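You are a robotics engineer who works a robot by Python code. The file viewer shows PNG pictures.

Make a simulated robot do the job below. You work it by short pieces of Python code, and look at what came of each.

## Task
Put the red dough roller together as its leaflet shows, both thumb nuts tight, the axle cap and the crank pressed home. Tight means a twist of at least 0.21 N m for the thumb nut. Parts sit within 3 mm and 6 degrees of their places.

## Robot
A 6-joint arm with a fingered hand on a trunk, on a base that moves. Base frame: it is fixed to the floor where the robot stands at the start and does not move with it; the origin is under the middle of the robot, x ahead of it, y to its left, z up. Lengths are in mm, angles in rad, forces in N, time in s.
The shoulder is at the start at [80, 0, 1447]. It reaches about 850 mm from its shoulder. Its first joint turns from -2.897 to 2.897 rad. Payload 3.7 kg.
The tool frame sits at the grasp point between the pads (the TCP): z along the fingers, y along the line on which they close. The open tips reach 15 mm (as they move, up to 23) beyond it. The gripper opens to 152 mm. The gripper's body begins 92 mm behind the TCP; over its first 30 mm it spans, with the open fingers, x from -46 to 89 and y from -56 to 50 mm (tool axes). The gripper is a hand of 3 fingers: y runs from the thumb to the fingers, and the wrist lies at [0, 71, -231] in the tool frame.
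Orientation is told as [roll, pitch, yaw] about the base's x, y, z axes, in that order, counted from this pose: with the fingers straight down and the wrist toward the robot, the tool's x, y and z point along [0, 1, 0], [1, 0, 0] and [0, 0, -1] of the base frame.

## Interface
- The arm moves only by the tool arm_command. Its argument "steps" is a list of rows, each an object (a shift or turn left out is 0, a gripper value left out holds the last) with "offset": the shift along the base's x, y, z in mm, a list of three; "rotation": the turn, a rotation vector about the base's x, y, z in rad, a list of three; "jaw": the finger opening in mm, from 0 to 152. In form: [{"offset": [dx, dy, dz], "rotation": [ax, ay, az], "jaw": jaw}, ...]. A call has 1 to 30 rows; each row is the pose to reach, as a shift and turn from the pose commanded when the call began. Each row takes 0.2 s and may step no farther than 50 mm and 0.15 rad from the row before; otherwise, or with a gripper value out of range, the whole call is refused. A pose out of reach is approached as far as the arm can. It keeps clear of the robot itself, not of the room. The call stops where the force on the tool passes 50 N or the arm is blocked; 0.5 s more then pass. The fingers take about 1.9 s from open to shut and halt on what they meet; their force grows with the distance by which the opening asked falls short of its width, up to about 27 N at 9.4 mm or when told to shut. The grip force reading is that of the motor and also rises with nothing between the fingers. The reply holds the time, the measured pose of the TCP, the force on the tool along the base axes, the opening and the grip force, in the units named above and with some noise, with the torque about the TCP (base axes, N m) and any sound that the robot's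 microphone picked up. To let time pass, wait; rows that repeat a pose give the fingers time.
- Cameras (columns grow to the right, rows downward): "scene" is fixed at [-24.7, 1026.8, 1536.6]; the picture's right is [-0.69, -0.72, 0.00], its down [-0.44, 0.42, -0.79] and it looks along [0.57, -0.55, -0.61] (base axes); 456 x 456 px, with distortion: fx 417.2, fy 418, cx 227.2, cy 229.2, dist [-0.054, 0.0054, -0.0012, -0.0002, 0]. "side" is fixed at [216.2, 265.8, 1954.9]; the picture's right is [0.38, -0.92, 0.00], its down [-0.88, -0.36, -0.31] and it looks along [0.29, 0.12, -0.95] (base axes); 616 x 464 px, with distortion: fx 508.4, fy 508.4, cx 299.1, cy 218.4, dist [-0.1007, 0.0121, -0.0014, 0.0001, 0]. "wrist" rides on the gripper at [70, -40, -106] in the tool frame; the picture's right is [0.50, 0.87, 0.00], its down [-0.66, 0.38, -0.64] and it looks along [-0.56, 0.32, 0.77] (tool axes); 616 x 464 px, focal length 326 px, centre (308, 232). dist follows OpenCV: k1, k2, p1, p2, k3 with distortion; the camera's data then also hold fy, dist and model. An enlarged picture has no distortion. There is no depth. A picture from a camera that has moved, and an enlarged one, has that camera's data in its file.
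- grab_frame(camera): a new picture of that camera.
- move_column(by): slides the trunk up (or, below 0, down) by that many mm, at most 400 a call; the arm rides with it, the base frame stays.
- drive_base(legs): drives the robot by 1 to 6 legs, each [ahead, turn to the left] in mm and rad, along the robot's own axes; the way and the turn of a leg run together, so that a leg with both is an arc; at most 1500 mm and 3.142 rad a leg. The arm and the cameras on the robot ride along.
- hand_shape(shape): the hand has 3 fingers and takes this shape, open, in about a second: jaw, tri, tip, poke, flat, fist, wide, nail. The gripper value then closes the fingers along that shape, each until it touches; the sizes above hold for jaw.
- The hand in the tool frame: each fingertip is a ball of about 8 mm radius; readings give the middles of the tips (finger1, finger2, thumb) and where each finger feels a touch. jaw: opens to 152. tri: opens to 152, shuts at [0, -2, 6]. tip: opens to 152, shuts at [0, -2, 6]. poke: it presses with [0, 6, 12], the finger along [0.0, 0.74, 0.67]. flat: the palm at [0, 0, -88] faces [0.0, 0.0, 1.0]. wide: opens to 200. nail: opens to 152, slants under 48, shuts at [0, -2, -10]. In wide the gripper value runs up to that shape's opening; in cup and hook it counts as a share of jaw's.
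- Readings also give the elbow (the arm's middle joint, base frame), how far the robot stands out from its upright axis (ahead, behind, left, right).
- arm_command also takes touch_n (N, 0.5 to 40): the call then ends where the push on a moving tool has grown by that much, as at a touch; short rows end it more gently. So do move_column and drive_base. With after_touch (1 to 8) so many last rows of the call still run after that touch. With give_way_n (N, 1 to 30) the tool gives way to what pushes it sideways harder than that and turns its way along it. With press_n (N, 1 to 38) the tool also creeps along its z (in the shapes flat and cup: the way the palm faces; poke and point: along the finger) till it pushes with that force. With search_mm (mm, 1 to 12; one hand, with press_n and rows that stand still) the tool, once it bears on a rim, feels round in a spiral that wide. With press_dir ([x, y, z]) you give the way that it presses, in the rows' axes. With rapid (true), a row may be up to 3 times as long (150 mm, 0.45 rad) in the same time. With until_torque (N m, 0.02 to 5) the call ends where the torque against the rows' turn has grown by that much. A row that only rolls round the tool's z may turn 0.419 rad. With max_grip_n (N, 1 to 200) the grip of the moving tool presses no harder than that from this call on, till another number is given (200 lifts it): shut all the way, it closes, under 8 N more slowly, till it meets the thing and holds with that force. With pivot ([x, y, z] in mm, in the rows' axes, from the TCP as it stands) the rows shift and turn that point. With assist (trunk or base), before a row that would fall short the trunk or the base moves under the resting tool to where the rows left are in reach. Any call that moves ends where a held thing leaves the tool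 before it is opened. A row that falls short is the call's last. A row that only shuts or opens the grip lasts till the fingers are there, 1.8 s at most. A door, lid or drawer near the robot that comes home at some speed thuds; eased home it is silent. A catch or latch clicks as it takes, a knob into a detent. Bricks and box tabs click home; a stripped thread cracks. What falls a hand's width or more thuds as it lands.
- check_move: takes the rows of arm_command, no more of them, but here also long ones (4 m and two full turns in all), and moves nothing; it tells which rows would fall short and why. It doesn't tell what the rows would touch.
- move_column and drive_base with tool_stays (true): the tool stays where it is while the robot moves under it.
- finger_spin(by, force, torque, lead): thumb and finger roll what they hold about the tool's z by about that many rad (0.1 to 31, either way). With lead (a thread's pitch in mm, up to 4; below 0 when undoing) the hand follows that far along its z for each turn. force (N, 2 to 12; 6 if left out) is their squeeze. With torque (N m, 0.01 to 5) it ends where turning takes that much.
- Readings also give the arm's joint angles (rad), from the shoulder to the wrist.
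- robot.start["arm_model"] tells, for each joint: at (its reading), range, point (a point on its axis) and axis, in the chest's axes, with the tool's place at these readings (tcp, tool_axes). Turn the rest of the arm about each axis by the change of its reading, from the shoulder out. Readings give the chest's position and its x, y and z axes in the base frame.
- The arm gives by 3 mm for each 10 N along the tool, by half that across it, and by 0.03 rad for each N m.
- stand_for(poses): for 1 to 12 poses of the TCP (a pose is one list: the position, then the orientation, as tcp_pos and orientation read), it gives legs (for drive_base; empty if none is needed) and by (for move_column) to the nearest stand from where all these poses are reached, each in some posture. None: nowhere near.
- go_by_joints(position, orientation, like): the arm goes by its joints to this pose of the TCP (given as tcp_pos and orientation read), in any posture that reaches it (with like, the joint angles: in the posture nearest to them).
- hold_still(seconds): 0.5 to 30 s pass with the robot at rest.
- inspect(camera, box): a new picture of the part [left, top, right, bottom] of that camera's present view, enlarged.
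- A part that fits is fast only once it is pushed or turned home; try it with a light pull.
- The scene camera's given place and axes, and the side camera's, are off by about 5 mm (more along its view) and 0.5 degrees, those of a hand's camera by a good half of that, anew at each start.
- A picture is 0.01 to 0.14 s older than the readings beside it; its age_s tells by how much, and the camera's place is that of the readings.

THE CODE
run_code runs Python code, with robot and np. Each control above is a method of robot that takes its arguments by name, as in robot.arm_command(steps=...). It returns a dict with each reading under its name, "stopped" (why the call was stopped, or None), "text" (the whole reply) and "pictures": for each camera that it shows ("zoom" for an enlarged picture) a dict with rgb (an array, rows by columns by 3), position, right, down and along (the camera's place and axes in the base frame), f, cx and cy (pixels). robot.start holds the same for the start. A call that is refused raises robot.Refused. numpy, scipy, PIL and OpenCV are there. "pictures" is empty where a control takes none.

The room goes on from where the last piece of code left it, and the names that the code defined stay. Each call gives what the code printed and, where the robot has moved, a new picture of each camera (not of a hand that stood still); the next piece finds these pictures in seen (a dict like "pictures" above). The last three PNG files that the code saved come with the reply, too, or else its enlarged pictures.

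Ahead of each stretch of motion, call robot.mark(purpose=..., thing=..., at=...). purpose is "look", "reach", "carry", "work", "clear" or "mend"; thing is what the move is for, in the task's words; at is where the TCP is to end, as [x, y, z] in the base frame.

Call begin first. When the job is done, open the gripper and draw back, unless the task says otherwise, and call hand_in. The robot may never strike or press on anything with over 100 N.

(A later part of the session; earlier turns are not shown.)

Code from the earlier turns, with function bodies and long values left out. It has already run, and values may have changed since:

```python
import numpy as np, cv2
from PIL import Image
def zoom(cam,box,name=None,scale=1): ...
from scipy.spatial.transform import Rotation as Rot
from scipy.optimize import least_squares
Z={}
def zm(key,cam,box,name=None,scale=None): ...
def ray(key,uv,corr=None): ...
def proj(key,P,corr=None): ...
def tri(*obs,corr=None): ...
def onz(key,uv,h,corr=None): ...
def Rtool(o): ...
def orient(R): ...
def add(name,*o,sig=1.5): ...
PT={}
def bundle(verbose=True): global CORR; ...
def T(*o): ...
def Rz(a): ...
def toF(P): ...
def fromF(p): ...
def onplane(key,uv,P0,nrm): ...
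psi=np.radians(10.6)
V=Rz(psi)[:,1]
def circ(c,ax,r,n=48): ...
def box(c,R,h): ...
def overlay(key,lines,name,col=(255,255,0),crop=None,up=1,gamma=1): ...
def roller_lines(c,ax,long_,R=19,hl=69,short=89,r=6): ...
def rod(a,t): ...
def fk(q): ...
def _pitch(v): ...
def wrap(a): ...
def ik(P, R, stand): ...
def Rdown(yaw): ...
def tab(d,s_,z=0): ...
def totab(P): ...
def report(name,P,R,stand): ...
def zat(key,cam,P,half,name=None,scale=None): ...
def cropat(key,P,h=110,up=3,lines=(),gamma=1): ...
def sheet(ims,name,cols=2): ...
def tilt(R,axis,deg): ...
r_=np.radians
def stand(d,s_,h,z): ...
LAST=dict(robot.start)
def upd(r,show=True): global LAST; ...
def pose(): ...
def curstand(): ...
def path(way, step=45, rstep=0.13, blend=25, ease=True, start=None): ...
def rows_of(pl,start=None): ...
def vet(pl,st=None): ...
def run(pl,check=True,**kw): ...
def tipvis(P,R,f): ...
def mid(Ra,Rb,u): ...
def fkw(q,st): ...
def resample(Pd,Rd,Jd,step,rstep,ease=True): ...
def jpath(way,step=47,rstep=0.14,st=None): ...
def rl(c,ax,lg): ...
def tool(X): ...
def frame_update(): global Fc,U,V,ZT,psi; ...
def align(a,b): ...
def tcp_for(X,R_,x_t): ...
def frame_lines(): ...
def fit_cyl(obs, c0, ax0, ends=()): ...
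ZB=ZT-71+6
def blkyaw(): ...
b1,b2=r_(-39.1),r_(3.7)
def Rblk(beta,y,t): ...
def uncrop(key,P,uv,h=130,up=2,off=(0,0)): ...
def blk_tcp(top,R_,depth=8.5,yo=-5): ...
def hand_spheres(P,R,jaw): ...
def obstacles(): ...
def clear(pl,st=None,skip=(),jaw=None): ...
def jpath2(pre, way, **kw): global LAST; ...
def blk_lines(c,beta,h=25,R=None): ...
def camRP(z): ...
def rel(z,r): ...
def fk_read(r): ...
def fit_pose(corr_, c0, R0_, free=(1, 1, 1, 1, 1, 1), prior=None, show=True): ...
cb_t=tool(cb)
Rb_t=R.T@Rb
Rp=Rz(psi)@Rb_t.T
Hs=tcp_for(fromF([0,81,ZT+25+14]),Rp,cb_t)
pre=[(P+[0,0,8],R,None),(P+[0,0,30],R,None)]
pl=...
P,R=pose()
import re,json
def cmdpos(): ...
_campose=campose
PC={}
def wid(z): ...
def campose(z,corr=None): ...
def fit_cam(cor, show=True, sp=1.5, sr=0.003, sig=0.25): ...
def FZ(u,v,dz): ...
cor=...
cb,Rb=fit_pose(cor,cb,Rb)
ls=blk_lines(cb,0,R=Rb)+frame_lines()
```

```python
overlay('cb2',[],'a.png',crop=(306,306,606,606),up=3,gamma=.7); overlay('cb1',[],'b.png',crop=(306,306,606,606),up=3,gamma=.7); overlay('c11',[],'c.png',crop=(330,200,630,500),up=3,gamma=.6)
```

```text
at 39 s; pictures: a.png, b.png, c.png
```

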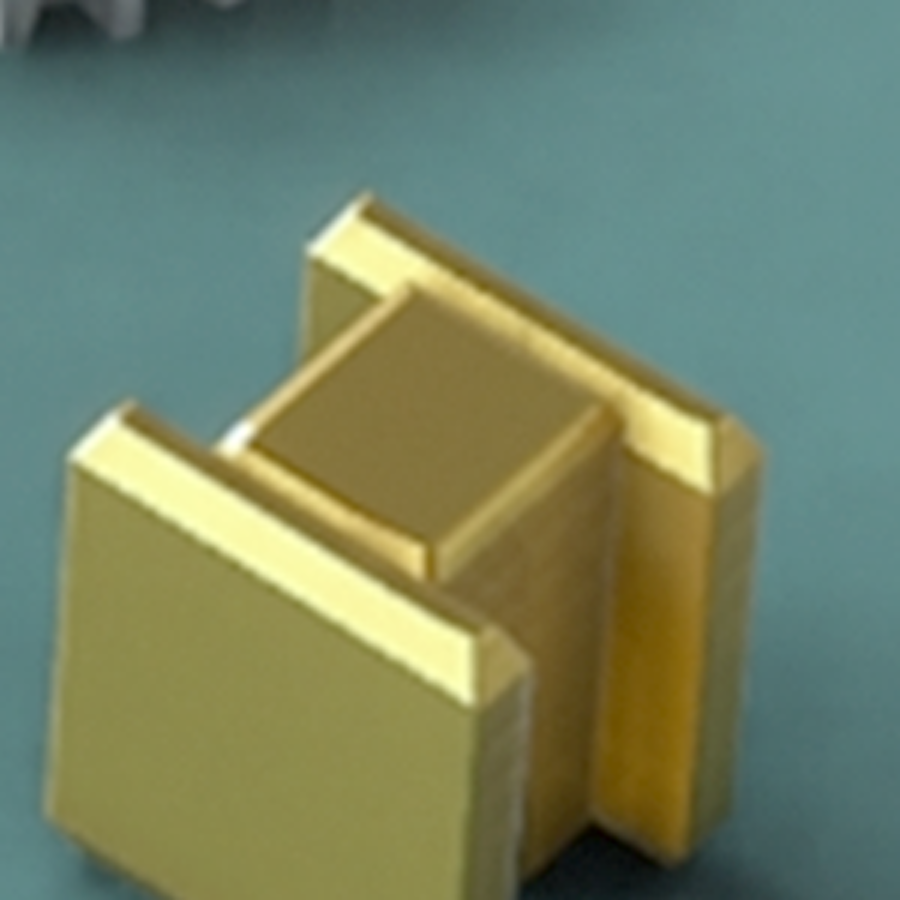

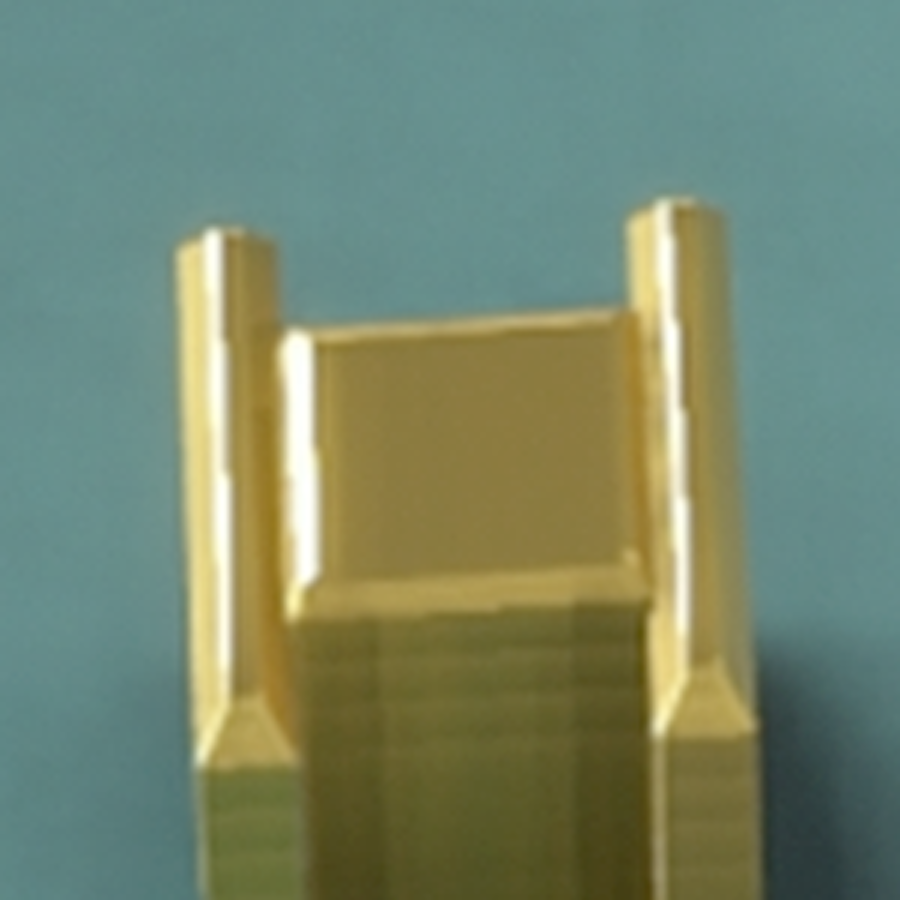

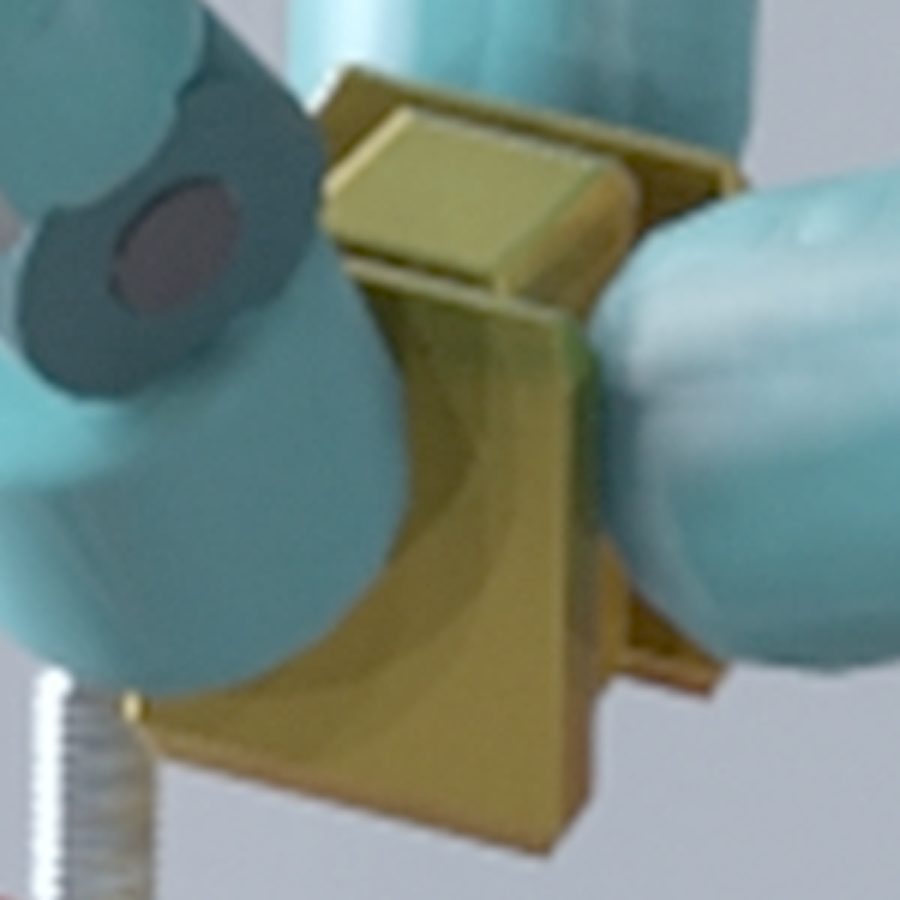

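```python
cor=[c_ for c_ in cor if c_[0]=='w11']+[('c11',(511.3,484.7),(-10.3,8.6,-25.2)),('c11',(518,304.7),(-10.3,8.15,.2)),('c11',(516.3,468),(-11,9.8,-23.2)),('c11',(373,437),(11,9.8,-23.2)),('c11',(444.7,221.7),(10.3,-8.15,.2)),('c11',(572.3,254),(-10.3,-8.15,.2)),('c11',(567,431.3),(-10.3,-7.7,-25.2)),('c11',(466.3,236.3),(5.2,-5.7,0)),('c11',(529,254),(-5.2,-5.7,0))]
cb,Rb=fit_pose(cor,cb,Rb)
print(toF(cb)-[0,0,ZT],np.degrees(Rot.from_matrix(Rz(-psi)@Rb).as_euler('xyz')),'bottom',toF(cb-Rb[:,2]*25)-[0,0,ZT])
P,R=pose(); cb_t=tool(cb); Rb_t=R.T@Rb; print(cb_t,[Rb.T@(P+R@np.array(f)-cb) for f in LAST['fingertips']])
Rp=Rz(psi)@Rb_t.T; W=tcp_for(FZ(0,81,25+4),Rp,cb_t); print(W-P)
pl=path([(W,Rp)],step=6,rstep=.05,ease=False); vet(pl); clear(pl)
r=run(pl); print(pose()[0]-W,cmdpos()-W)
P,R=pose(); cb=P+R@cb_t; Rb=R@Rb_t
ls=blk_lines(cb,0,R=Rb)+frame_lines()
zm('w12','wrist',[210,105,400,248],None,1.6); overlay('w12',ls,'a.png')
zat('c12','scene',cb-[0,0,25],20); overlay('c12',ls,'b.png',gamma=.7)
zat('s12','side',cb-[0,0,25],30); overlay('s12',ls,'c.png',gamma=.7)
```

```text
res mm [0.09 0.27 0.15 0.26 0.26 0.06 0.3  0.14 0.23 0.17 0.13 0.86 0.36 0.41 0.64 0.7  0.45 0.59 0.51 0.61]
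[ 1.99 80.28 43.83] [-3.12 -1.05  6.93] bottom [ 2.61 78.98 18.88]
[ 5.85 -1.86 -1.97] [array([  5.92, -14.1 ,  -5.24]), array([-15.39,   0.36,  -7.82]), array([ 4.32, 16.65, -7.21])]
[ -2.25   1.17 -14.69]
rows 3 Dmax 547 joint margin 0.18 max dq 0.03 lowest elbow [  60.   44. 1097.]
clear {'plateL': (7, 2, 19), 'studL': (9, 2, 9)}
t 40.2 tcp [804.7, 170.3, 974.9] o [0.194, 0.044, -1.857] F [-0.2, 0.7, -1.7] T [0.02, -0.02, -0.02] w 22.0 gf 7.1 
  tips [[16.4, 8.2, 5.0], [-9.2, 5.2, 2.7], [0.6, -18.3, 5.1]] q [1.08, 0.958, 0.0, 1.145, 0.752, -1.782, 1.84] chest z 1262.6 
  stopped: None {'touch': [[13.0, 4.4, 5.1], [-1.8, 7.7, 3.1], [3.1, -13.2, 6.1]], "joints allow a turn about the tool's z of": [1.222, -0.524]}
[ 0.45 -1.47 -2.91] [-1.06 -1.07 -3.  ]
at 40 s; pictures: scene, wrist, side, a.png, b.png, c.png
```

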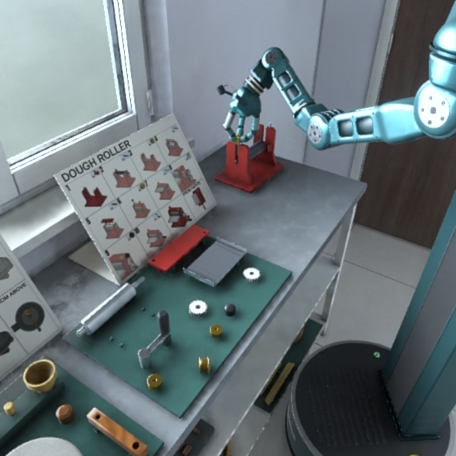

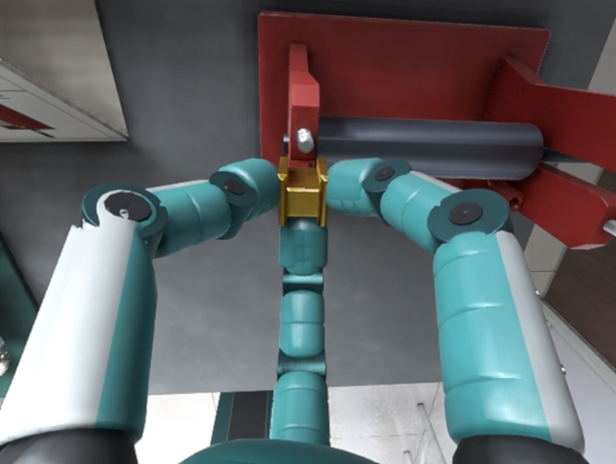

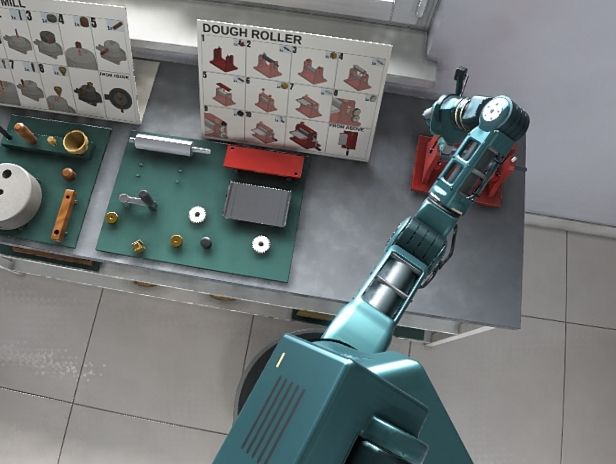

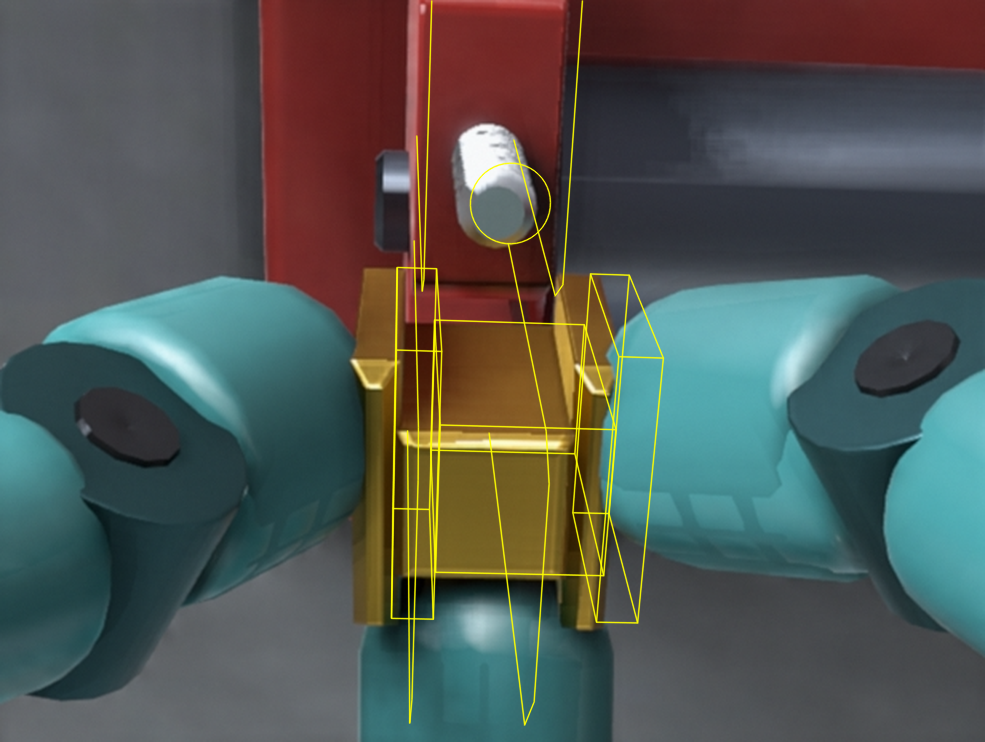

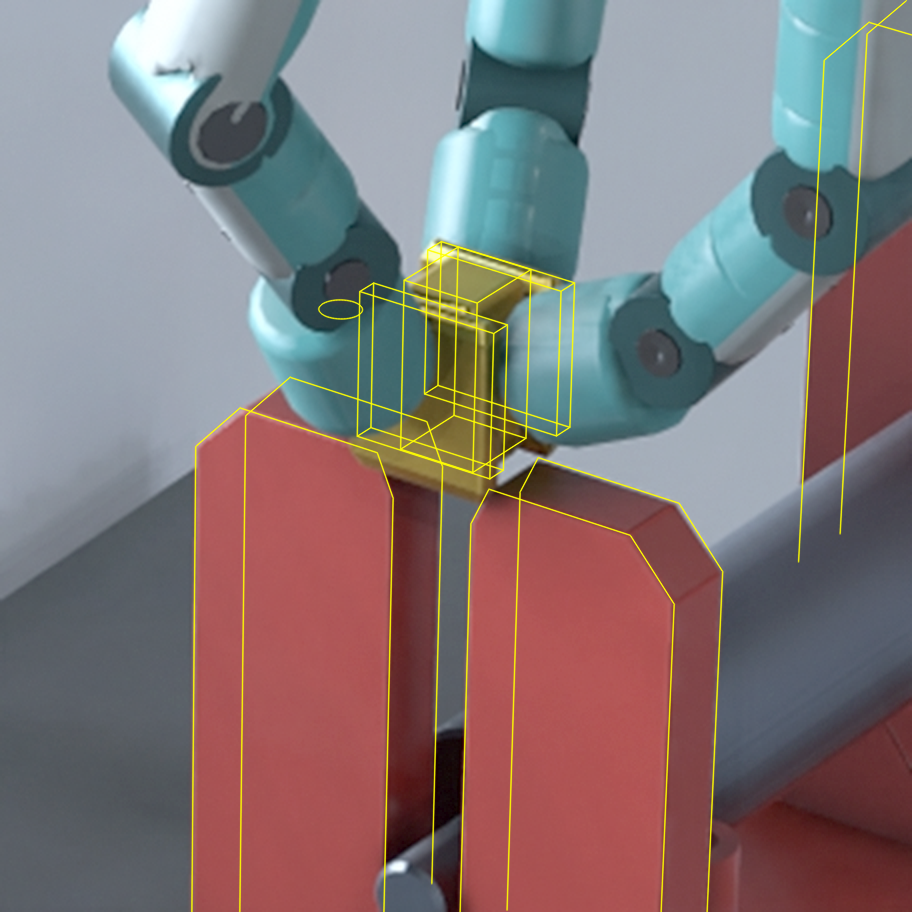

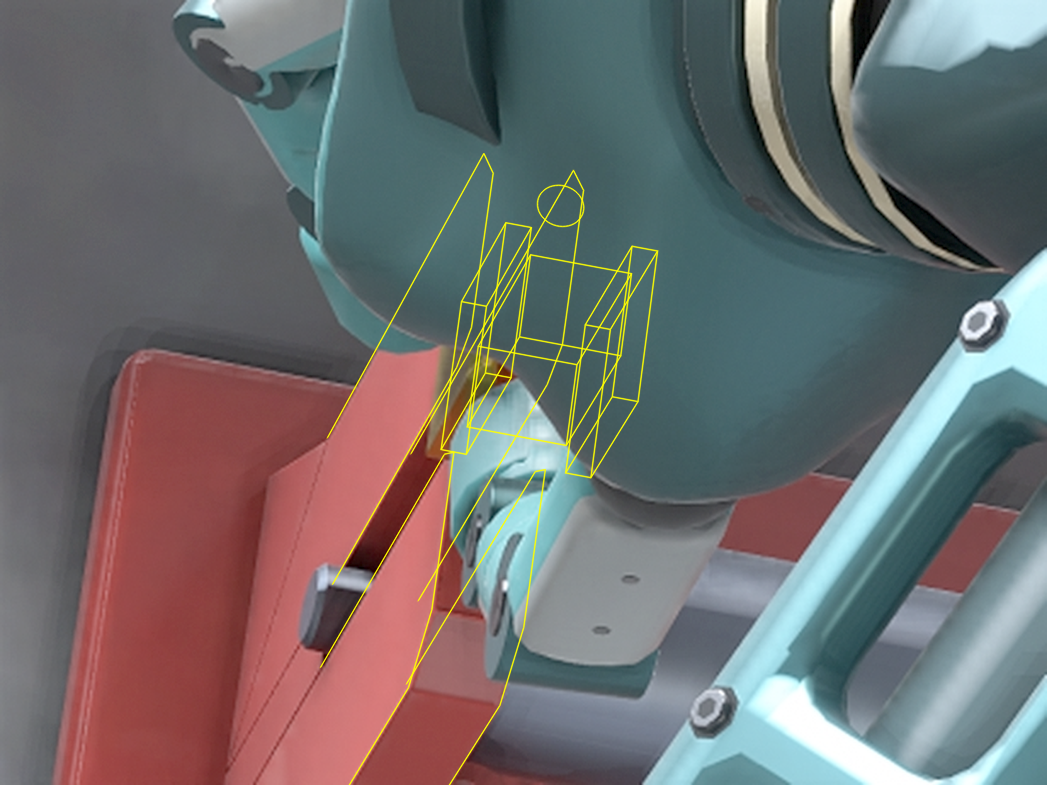

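```python
overlay('c12',[],'a.png',crop=(320,230,620,530),up=3,gamma=.6)
for uv in [(484,498),(356,460)]: print(toF(onplane('c12',uv,FZ(0,89.6,0),V))-[0,0,ZT])
for uv in [(489,489),(471,523),(378,453),(393,497)]: print('plate',toF(onplane('c12',uv,FZ(0,86.8,0),V))-[0,0,ZT])
```

```text
[-10.34  89.6   -0.05]
[10.96 89.6  -0.63]
plate [-9.26 86.8  -0.13]
plate [-6.46 86.8  -6.06]
plate [ 9.23 86.8  -0.17]
plate [ 6.58 86.8  -6.  ]
at 40 s; pictures: a.png
```

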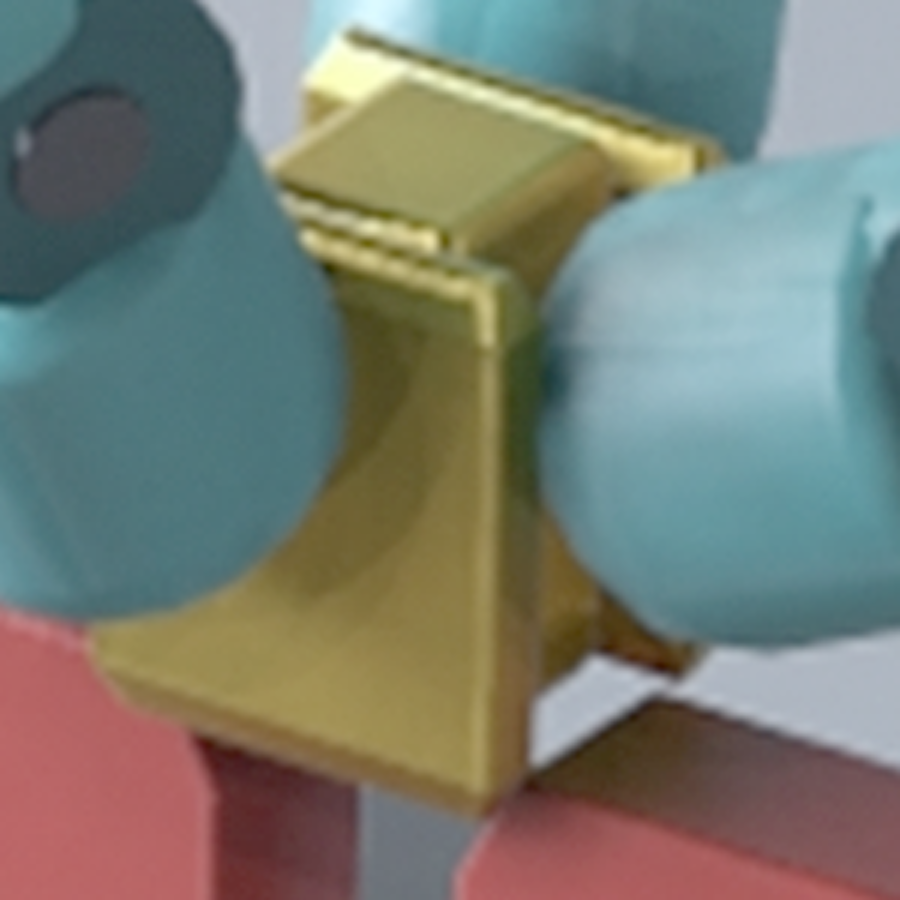

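```python
r=upd(robot.arm_command(steps=[{'offset':[0,0,-z_]} for z_ in (2,4,6,8,10,11.5)],touch_n=3))
zat('c13','scene',FZ(0,81,0),20); overlay('c13',frame_lines(),'a.png',gamma=.7)
zm('w13','wrist',[210,105,400,248],'b.png',1.6)
```

```text
t 41.9 tcp [803.6, 169.9, 963.5] o [0.197, 0.046, -1.854] F [0.6, -0.2, 0.1] T [-0.02, -0.02, -0.02] w 22.4 gf 6.8 
  tips [[16.4, 8.2, 5.0], [-8.0, 5.7, 3.2], [0.6, -18.3, 5.1]] q [1.082, 0.941, 0.0, 1.134, 0.749, -1.763, 1.819] chest z 1262.6 
  stopped: None {'touch': [[12.7, 4.3, 4.9], [-5.9, 3.0, 8.2], [2.8, -13.2, 6.1]], "joints allow a turn about the tool's z of": [1.222, -0.524]}
at 42 s; pictures: scene, wrist, side, a.png, b.png
```

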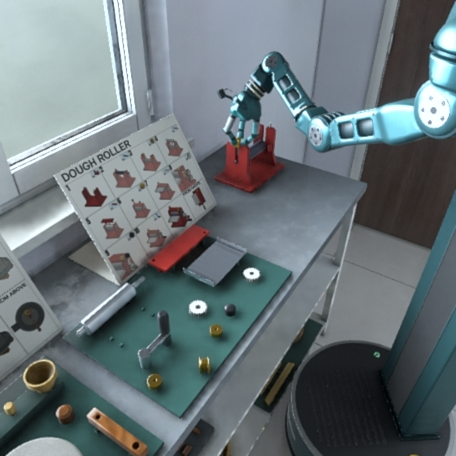

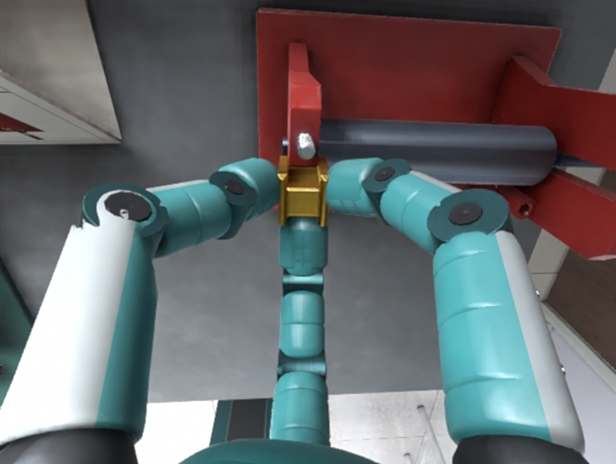

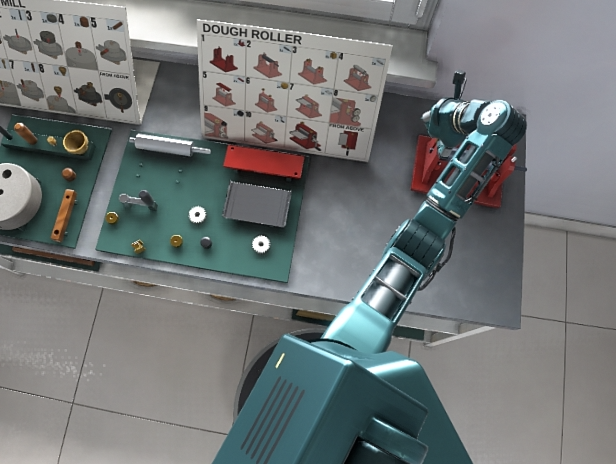

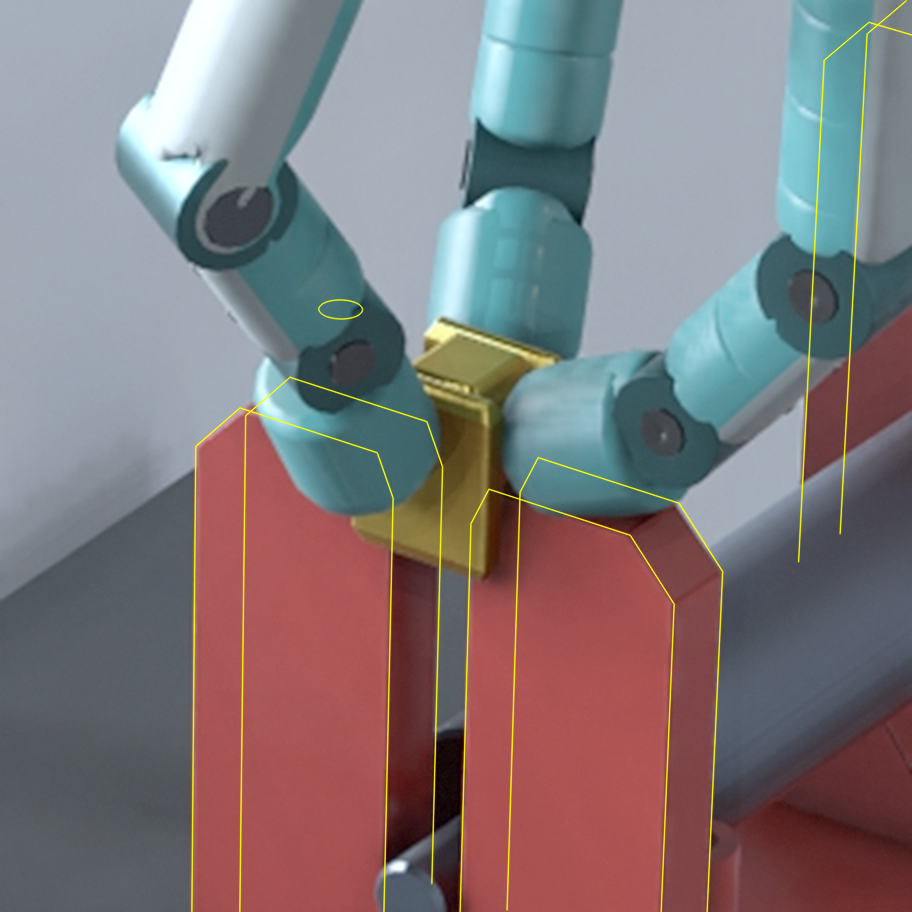

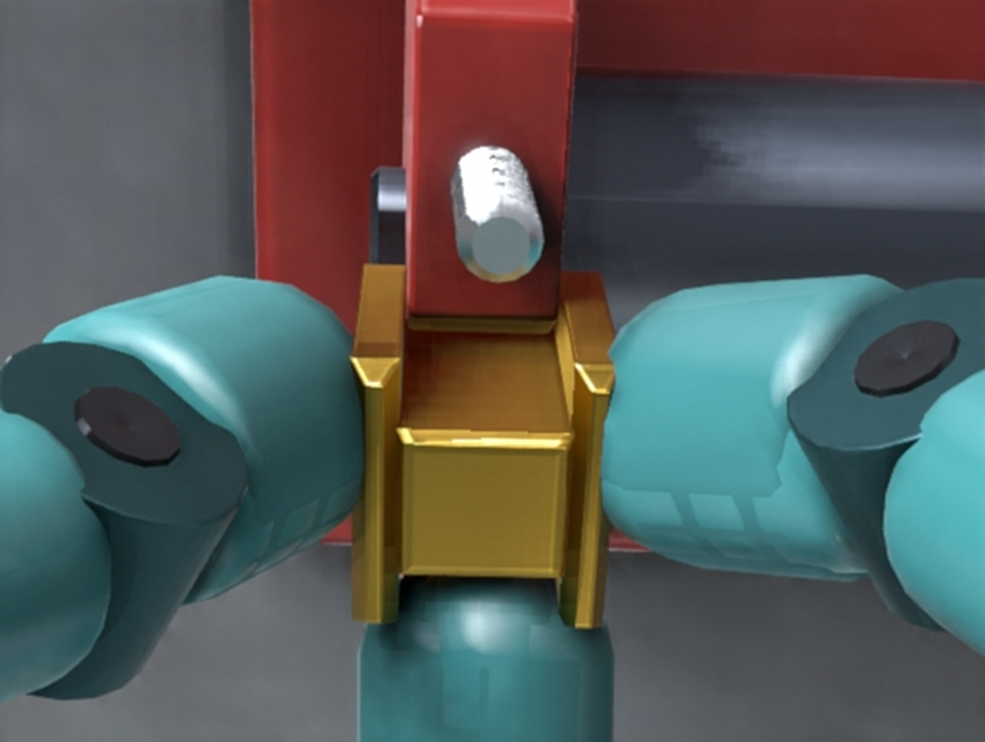

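```python
meas=pose
def meas(): return np.array(LAST['tcp_pos'],float),Rtool(LAST['orientation'])
def cmdpos():
    R=meas()[1]; out=[]
    for k in range(5):
        o=k*0.2; t=robot.check_move(steps=[{'offset':[o,o,o]}])['text']
        m=re.search(r'base frame\): (\[\[.*?\]\])',t); out.append(np.array(json.loads(m.group(1))).mean(0)-o)
    return np.mean(out,0)-R@np.mean(LAST['fingertips'],0)
CMD=[cmdpos(),meas()[1]]
def pose(): return CMD[0].copy(),CMD[1].copy()
def sync(Rexp=None):
    Rm=meas()[1]; CMD[0]=cmdpos()
    CMD[1]=Rm if Rexp is None or Rot.from_matrix(Rm@Rexp.T).magnitude()>.03 else mid(Rexp,Rm,.25)
def arm(steps,**kw):
    Rexp=Rot.from_rotvec(steps[-1].get('rotation',[0,0,0])).as_matrix()@CMD[1]
    r=upd(robot.arm_command(steps=steps,**kw)); sync(Rexp); print('  cmd',CMD[0],'meas-cmd',meas()[0]-CMD[0]); return r
def run(pl,check=True,**kw):
    rows=rows_of(pl)
    if check:
        t=robot.check_move(steps=rows)['text']
        if 'would fall short' in t: print(t); raise RuntimeError('short')
    return arm(rows,**kw)
def jpath2(pre,way,**kw):
    global LAST
    keep=LAST; kc=list(CMD); LAST=dict(keep); CMD[0],CMD[1]=np.array(pre[-1][0],float),pre[-1][1]
    js=[j for _,_,j in pre if j is not None]
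    if js: LAST['gripper_width']=js[-1]
    try: out=jpath(way,**kw)
    finally: LAST=keep; CMD[0],CMD[1]=kc
    return pre+out
P,R=pose(); print(P)
robot.mark(purpose='clear',thing='brass block',at=(P+[0,0,30]).round().tolist())
r=arm([{'offset':[0,0,1],'jaw':38},{'offset':[0,0,4],'jaw':40},{'offset':[0,0,16]},{'offset':[0,0,32]}])
print(r['text'][-200:])
zat('c14','scene',FZ(0,81,-25),24); overlay('c14',frame_lines()+blk_lines(fromF([0,81,ZB+6+25]),psi),'a.png',gamma=.7)
Rb1=tilt(Rdown(b1),Rz(b1)[:,1],10); Rp1=tilt(Rdown(psi+np.pi),-V,10)
print(Rb1[:,2],Rp1[:,2])
report('pick',PT['blk1'],Rb1,curstand()); report('hi',FZ(0,-81,40),Rp1,curstand()); report('lo',FZ(0,-81,5),Rp1,curstand())
```

```text
[803.08 170.83 963.42]
t 43.2 tcp [801.5, 171.1, 995.9] o [0.198, 0.044, -1.856] F [-0.7, -0.1, -0.4] T [-0.01, 0.0, 0.01] w 39.1 gf 0.0 
  tips [[23.5, 14.1, 6.3], [-23.4, 12.2, 5.7], [-0.1, -28.9, 5.5]] q [1.084, 0.983, 0.0, 1.175, 0.763, -1.824, 1.874] chest z 1262.6 
  stopped: None {"joints allow a turn about the tool's z of": [1.222, -0.349]}
  cmd [803.58 169.98 995.28] meas-cmd [-2.08  1.12  0.62]
 x, y, heading: [157.0, 176.4, 0.842]
stands out: [502.0, 268.0, 304.0, 547.0]
chest position: [157.0, 175.3, 1262.6]
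chest axes: [[0.666, 0.746, 0.0], [-0.746, 0.666, 0.0001], [0.0001, -0.0001, 1.0]]
[-0.13  0.11 -0.98] [ 0.17  0.03 -0.98]
pick D=518 ('q', array([-0.24,  0.57,  1.35,  0.86, -1.65,  1.96]), 'm 0.35', 'el', array([-66., 341., 995.])) flip m -0.69
hi D=578 ('q', array([ 1.28,  1.1 ,  0.86,  0.49, -1.23,  2.53]), 'm 0.47', 'el', array([  43.,  -18., 1140.])) flip m -0.27
lo D=583 ('q', array([ 1.28,  1.06,  0.81,  0.51, -1.16,  2.49]), 'm 0.51', 'el', array([  39.,  -15., 1127.])) flip m -0.20
at 43 s; pictures: scene, wrist, side, a.png
```

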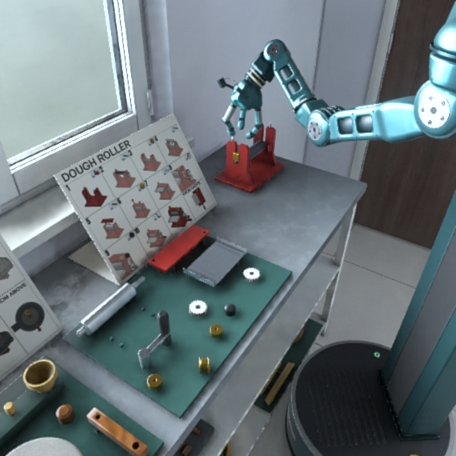

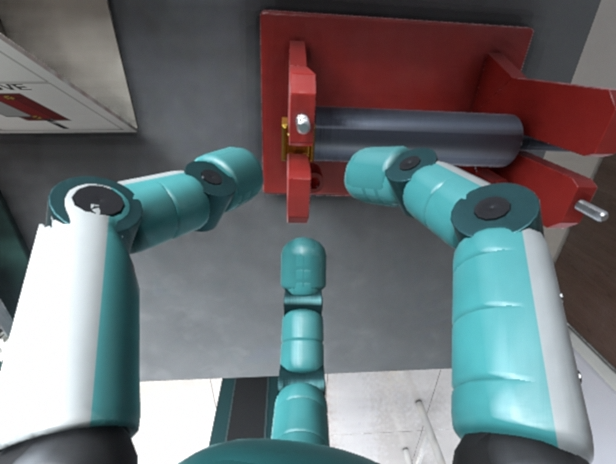

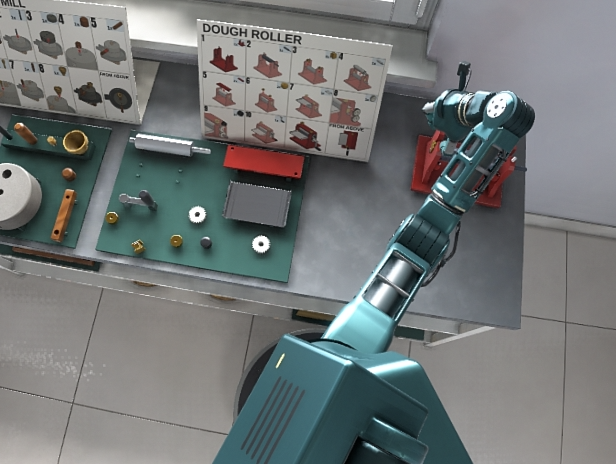

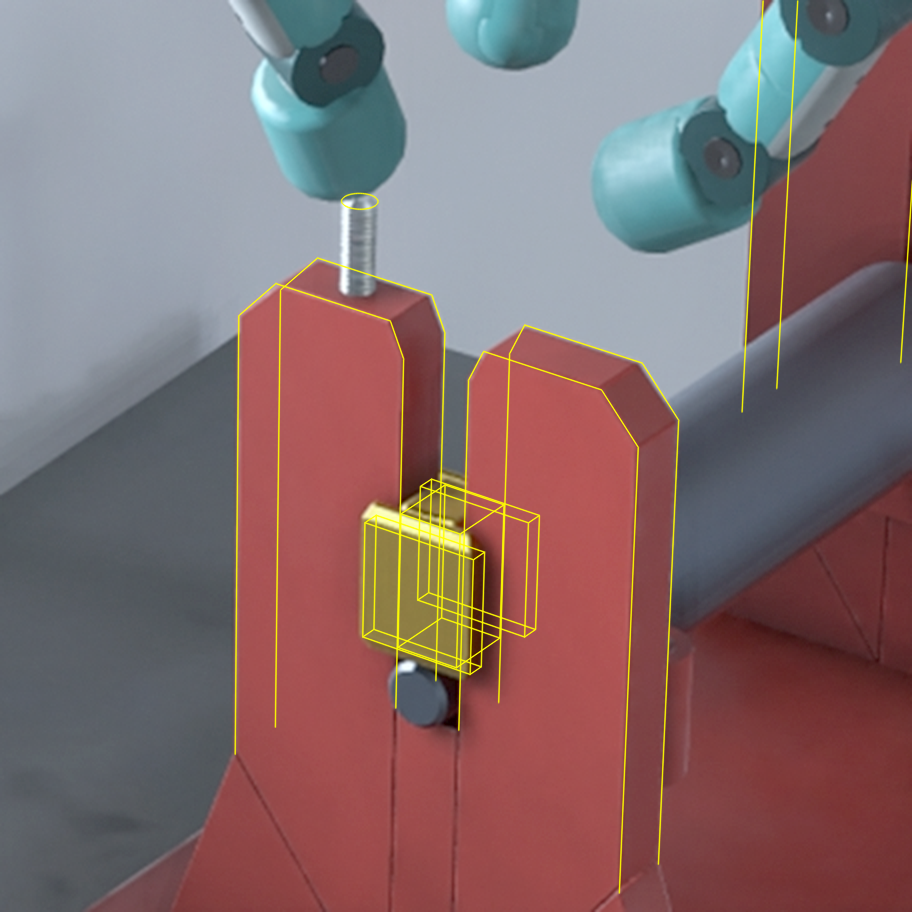

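```python
G=blk_tcp(PT['blk1'],Rb1,depth=7.5,yo=3.5); Hh=G+[0,0,42]
P,R=pose()
pl=jpath([(tab(215,170,965),tilt(Rdown(r_(-105)),[.2,-1,0],18),40),(tab(60,520,915),mid(Rdown(r_(-60)),Rb1,.6),44),(Hh,Rb1,44)])
vet(pl); clear(pl); clear([(G,Rb1,44)],st=curstand()[:3]+(1262.5,)); print(np.array([totab(p) for p,_,_ in pl]).round().T)
robot.mark(purpose='reach',thing='brass block',at=G.round().tolist())
r=run(pl)
zat('w15','wrist',PT['blk1'],110,None,2); overlay('w15',blk_lines(PT['blk1'],b1)+[[PT[n]] for n in ['nut1','nut2','hub','handle']],'a.png')
```

```text
rows 18 Dmax 519 joint margin 0.03 max dq 0.27 lowest elbow [-44. 146. 963.]
clear {'plateL': (17, 0, 19), 'studL': (21, 0, 9), 'handle': (22, 17, 3)}
clear {'table': (6, 0, 9), 'handle': (21, 0, 3)}
[[340. 312. 284. 256. 230. 215. 212. 206. 196. 182. 164. 142. 117.  88.  57.  41.  36.  36.]
 [ -4.  29.  63.  97. 132. 173. 218. 261. 304. 346. 386. 424. 460. 493. 523. 561. 603. 623.]
 [988. 979. 973. 969. 966. 965. 962. 959. 954. 949. 944. 939. 932. 924. 914. 901. 886. 876.]]
t 47.4 tcp [343.8, 721.0, 877.8] o [-0.006, 0.172, -0.686] F [-0.2, 0.3, 0.7] T [0.0, 0.07, 0.02] w 43.6 gf 0.0 
  tips [[26.0, 15.1, 7.0], [-26.8, 15.2, 6.1], [0.0, -29.9, 6.1]] q [-0.248, 0.607, 0.0, 1.445, 0.86, -1.737, 2.072] chest z 1262.6 
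  stopped: None {"joints allow a turn about the tool's z of": [0.873, -0.524]}
  cmd [346.47 722.49 876.99] meas-cmd [-2.67 -1.49  0.81]
at 47 s; pictures: scene, wrist, side, a.png
```

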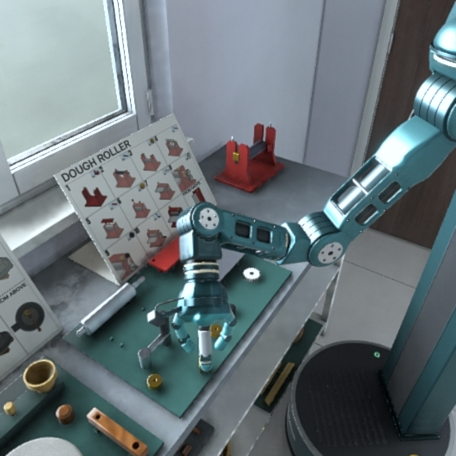

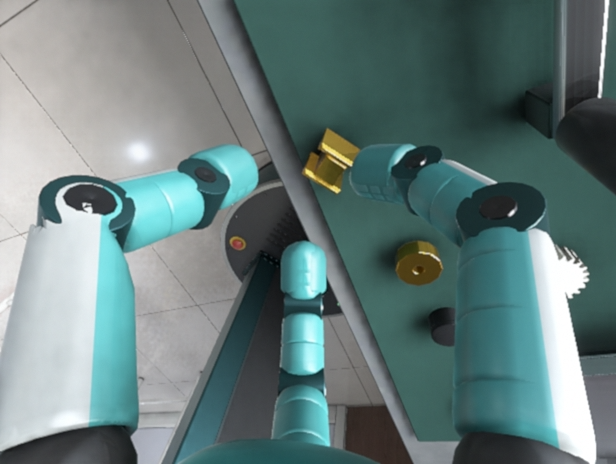

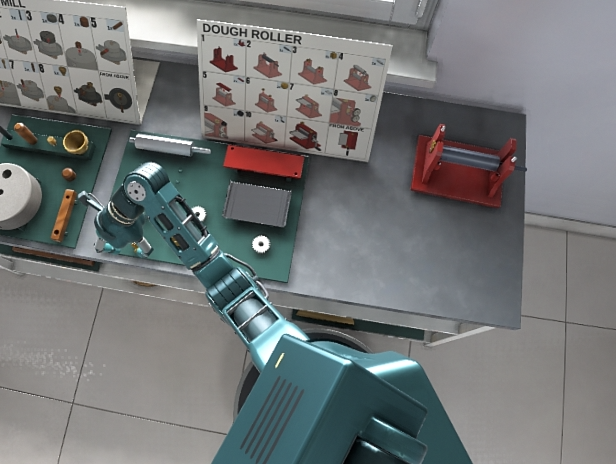

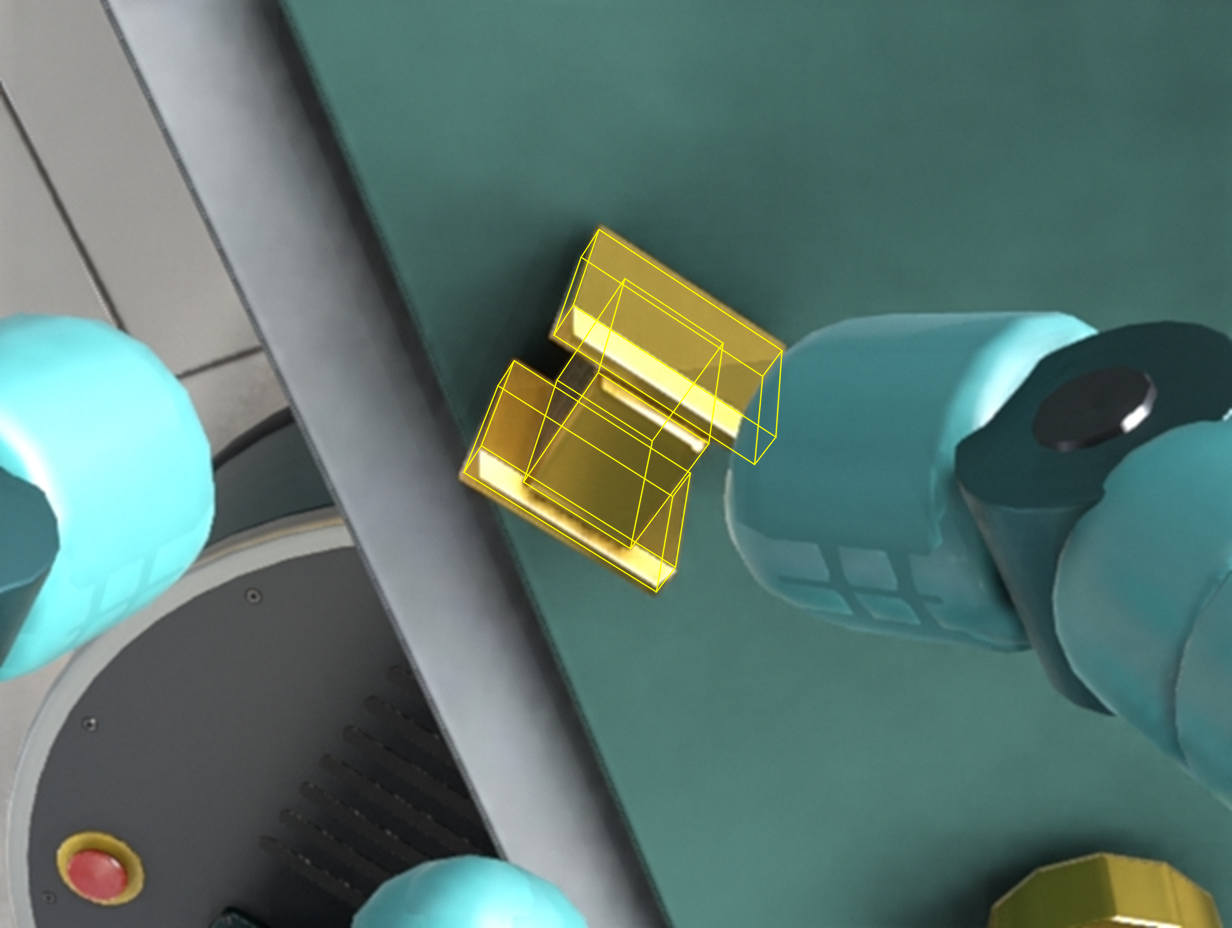

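```python
MC=np.array([68.7,-40.8,-107.1])
def camtcp():
    z=robot.grab_frame(camera='wrist')['pictures']['wrist']; return np.array(z['position'])-CMD[1]@MC
def three(): print('  cmd',CMD[0],'meas-cmd',meas()[0]-CMD[0],'cam-cmd',camtcp()-CMD[0],'fk-cmd',fk_read(LAST)[0]-CMD[0])
three()
pl=path([(G+[0,0,12],Rb1,42),(G,Rb1,42)],step=16,blend=3)
r=run(pl); three()
zm('w16','wrist',[210,105,400,248],None,1.6); overlay('w16',blk_lines(PT['blk1'],b1),'a.png')
```

```text
cmd [346.47 722.49 876.99] meas-cmd [-2.67 -1.49  0.81] cam-cmd [-2.54  0.32  2.66] fk-cmd [-3.01 -1.53  0.05]
t 48.6 tcp [346.1, 720.2, 834.9] o [-0.002, 0.175, -0.685] F [0.8, -0.4, -0.9] T [-0.01, 0.01, -0.01] w 42.5 gf 0.1 
  tips [[24.3, 14.8, 6.2], [-26.8, 15.2, 6.1], [-0.6, -29.5, 6.8]] q [-0.244, 0.567, 0.0, 1.349, 0.852, -1.646, 1.962] chest z 1262.6 
  stopped: None {"joints allow a turn about the tool's z of": [1.047, -0.698]}
  cmd [347.13 721.81 834.43] meas-cmd [-1.03 -1.61  0.47]
  cmd [347.13 721.81 834.43] meas-cmd [-1.03 -1.61  0.47] cam-cmd [-2.09 -0.46  1.04] fk-cmd [-2.44 -0.72 -0.16]
at 49 s; pictures: scene, wrist, side, a.png
```

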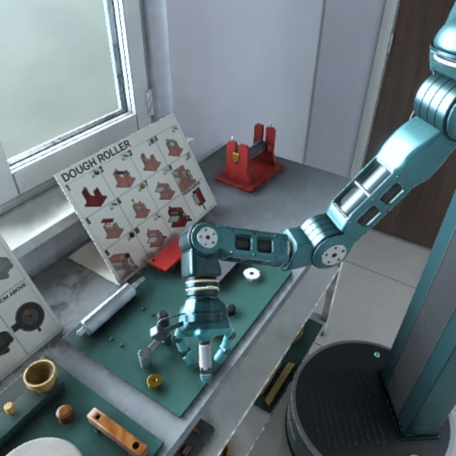

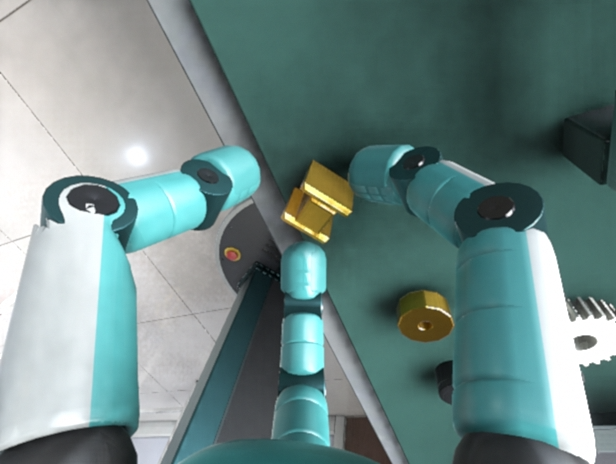

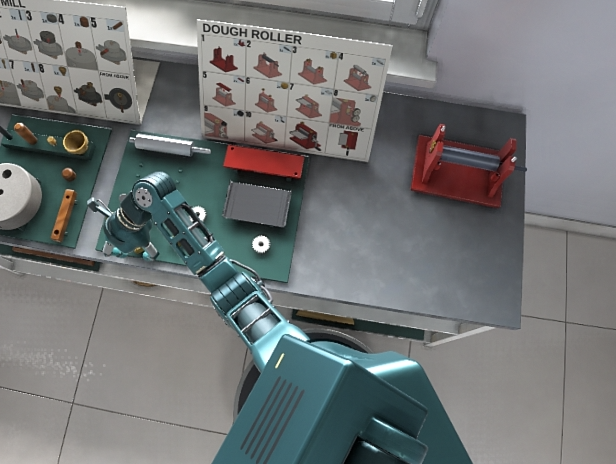

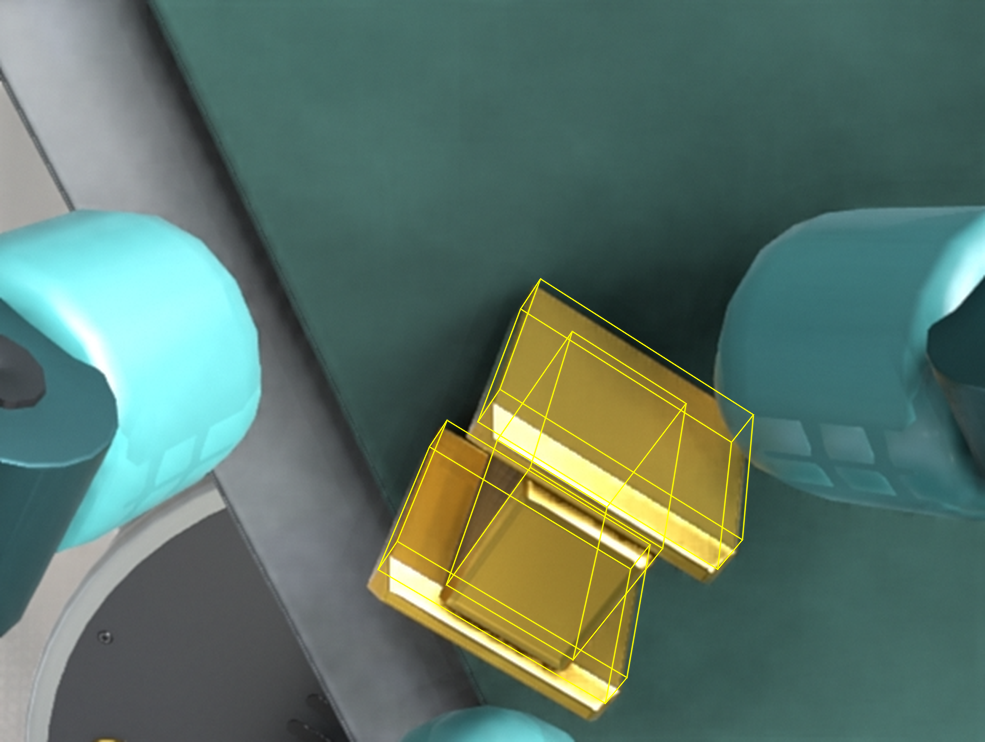

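```python
o=(Rz(b1)[:,1]*0.9).tolist()
r=arm([{'offset':o,'jaw':0}]*4,max_grip_n=7); three()
zm('w17','wrist',[210,105,400,248],None,1.6); overlay('w17',blk_lines(PT['blk1'],b1),'a.png')
```

```text
t 50.7 tcp [347.1, 719.9, 833.3] o [-0.002, 0.175, -0.687] F [-0.1, 0.2, 0.2] T [0.01, 0.02, 0.0] w 15.1 gf 7.0 
  tips [[17.4, 9.9, 5.0], [-15.4, 8.8, 5.0], [0.0, -6.9, 4.0]] q [-0.241, 0.569, 0.0, 1.342, 0.853, -1.644, 1.957] chest z 1262.6 
  stopped: None {'mean force': [-0.1, -0.43, 0.08], 'touch': [[10.8, 10.7, 5.1], [-9.5, 9.0, 5.4], [-1.9, -3.9, 3.9]], "joints allow a turn about the tool's z of": [1.047, -0.698]}
  cmd [347.15 722.03 834.08] meas-cmd [-0.05 -2.13 -0.78]
  cmd [347.15 722.03 834.08] meas-cmd [-0.05 -2.13 -0.78] cam-cmd [0.09 0.02 0.02] fk-cmd [-0.9  -0.72 -0.6 ]
at 51 s; pictures: scene, wrist, side, a.png
```

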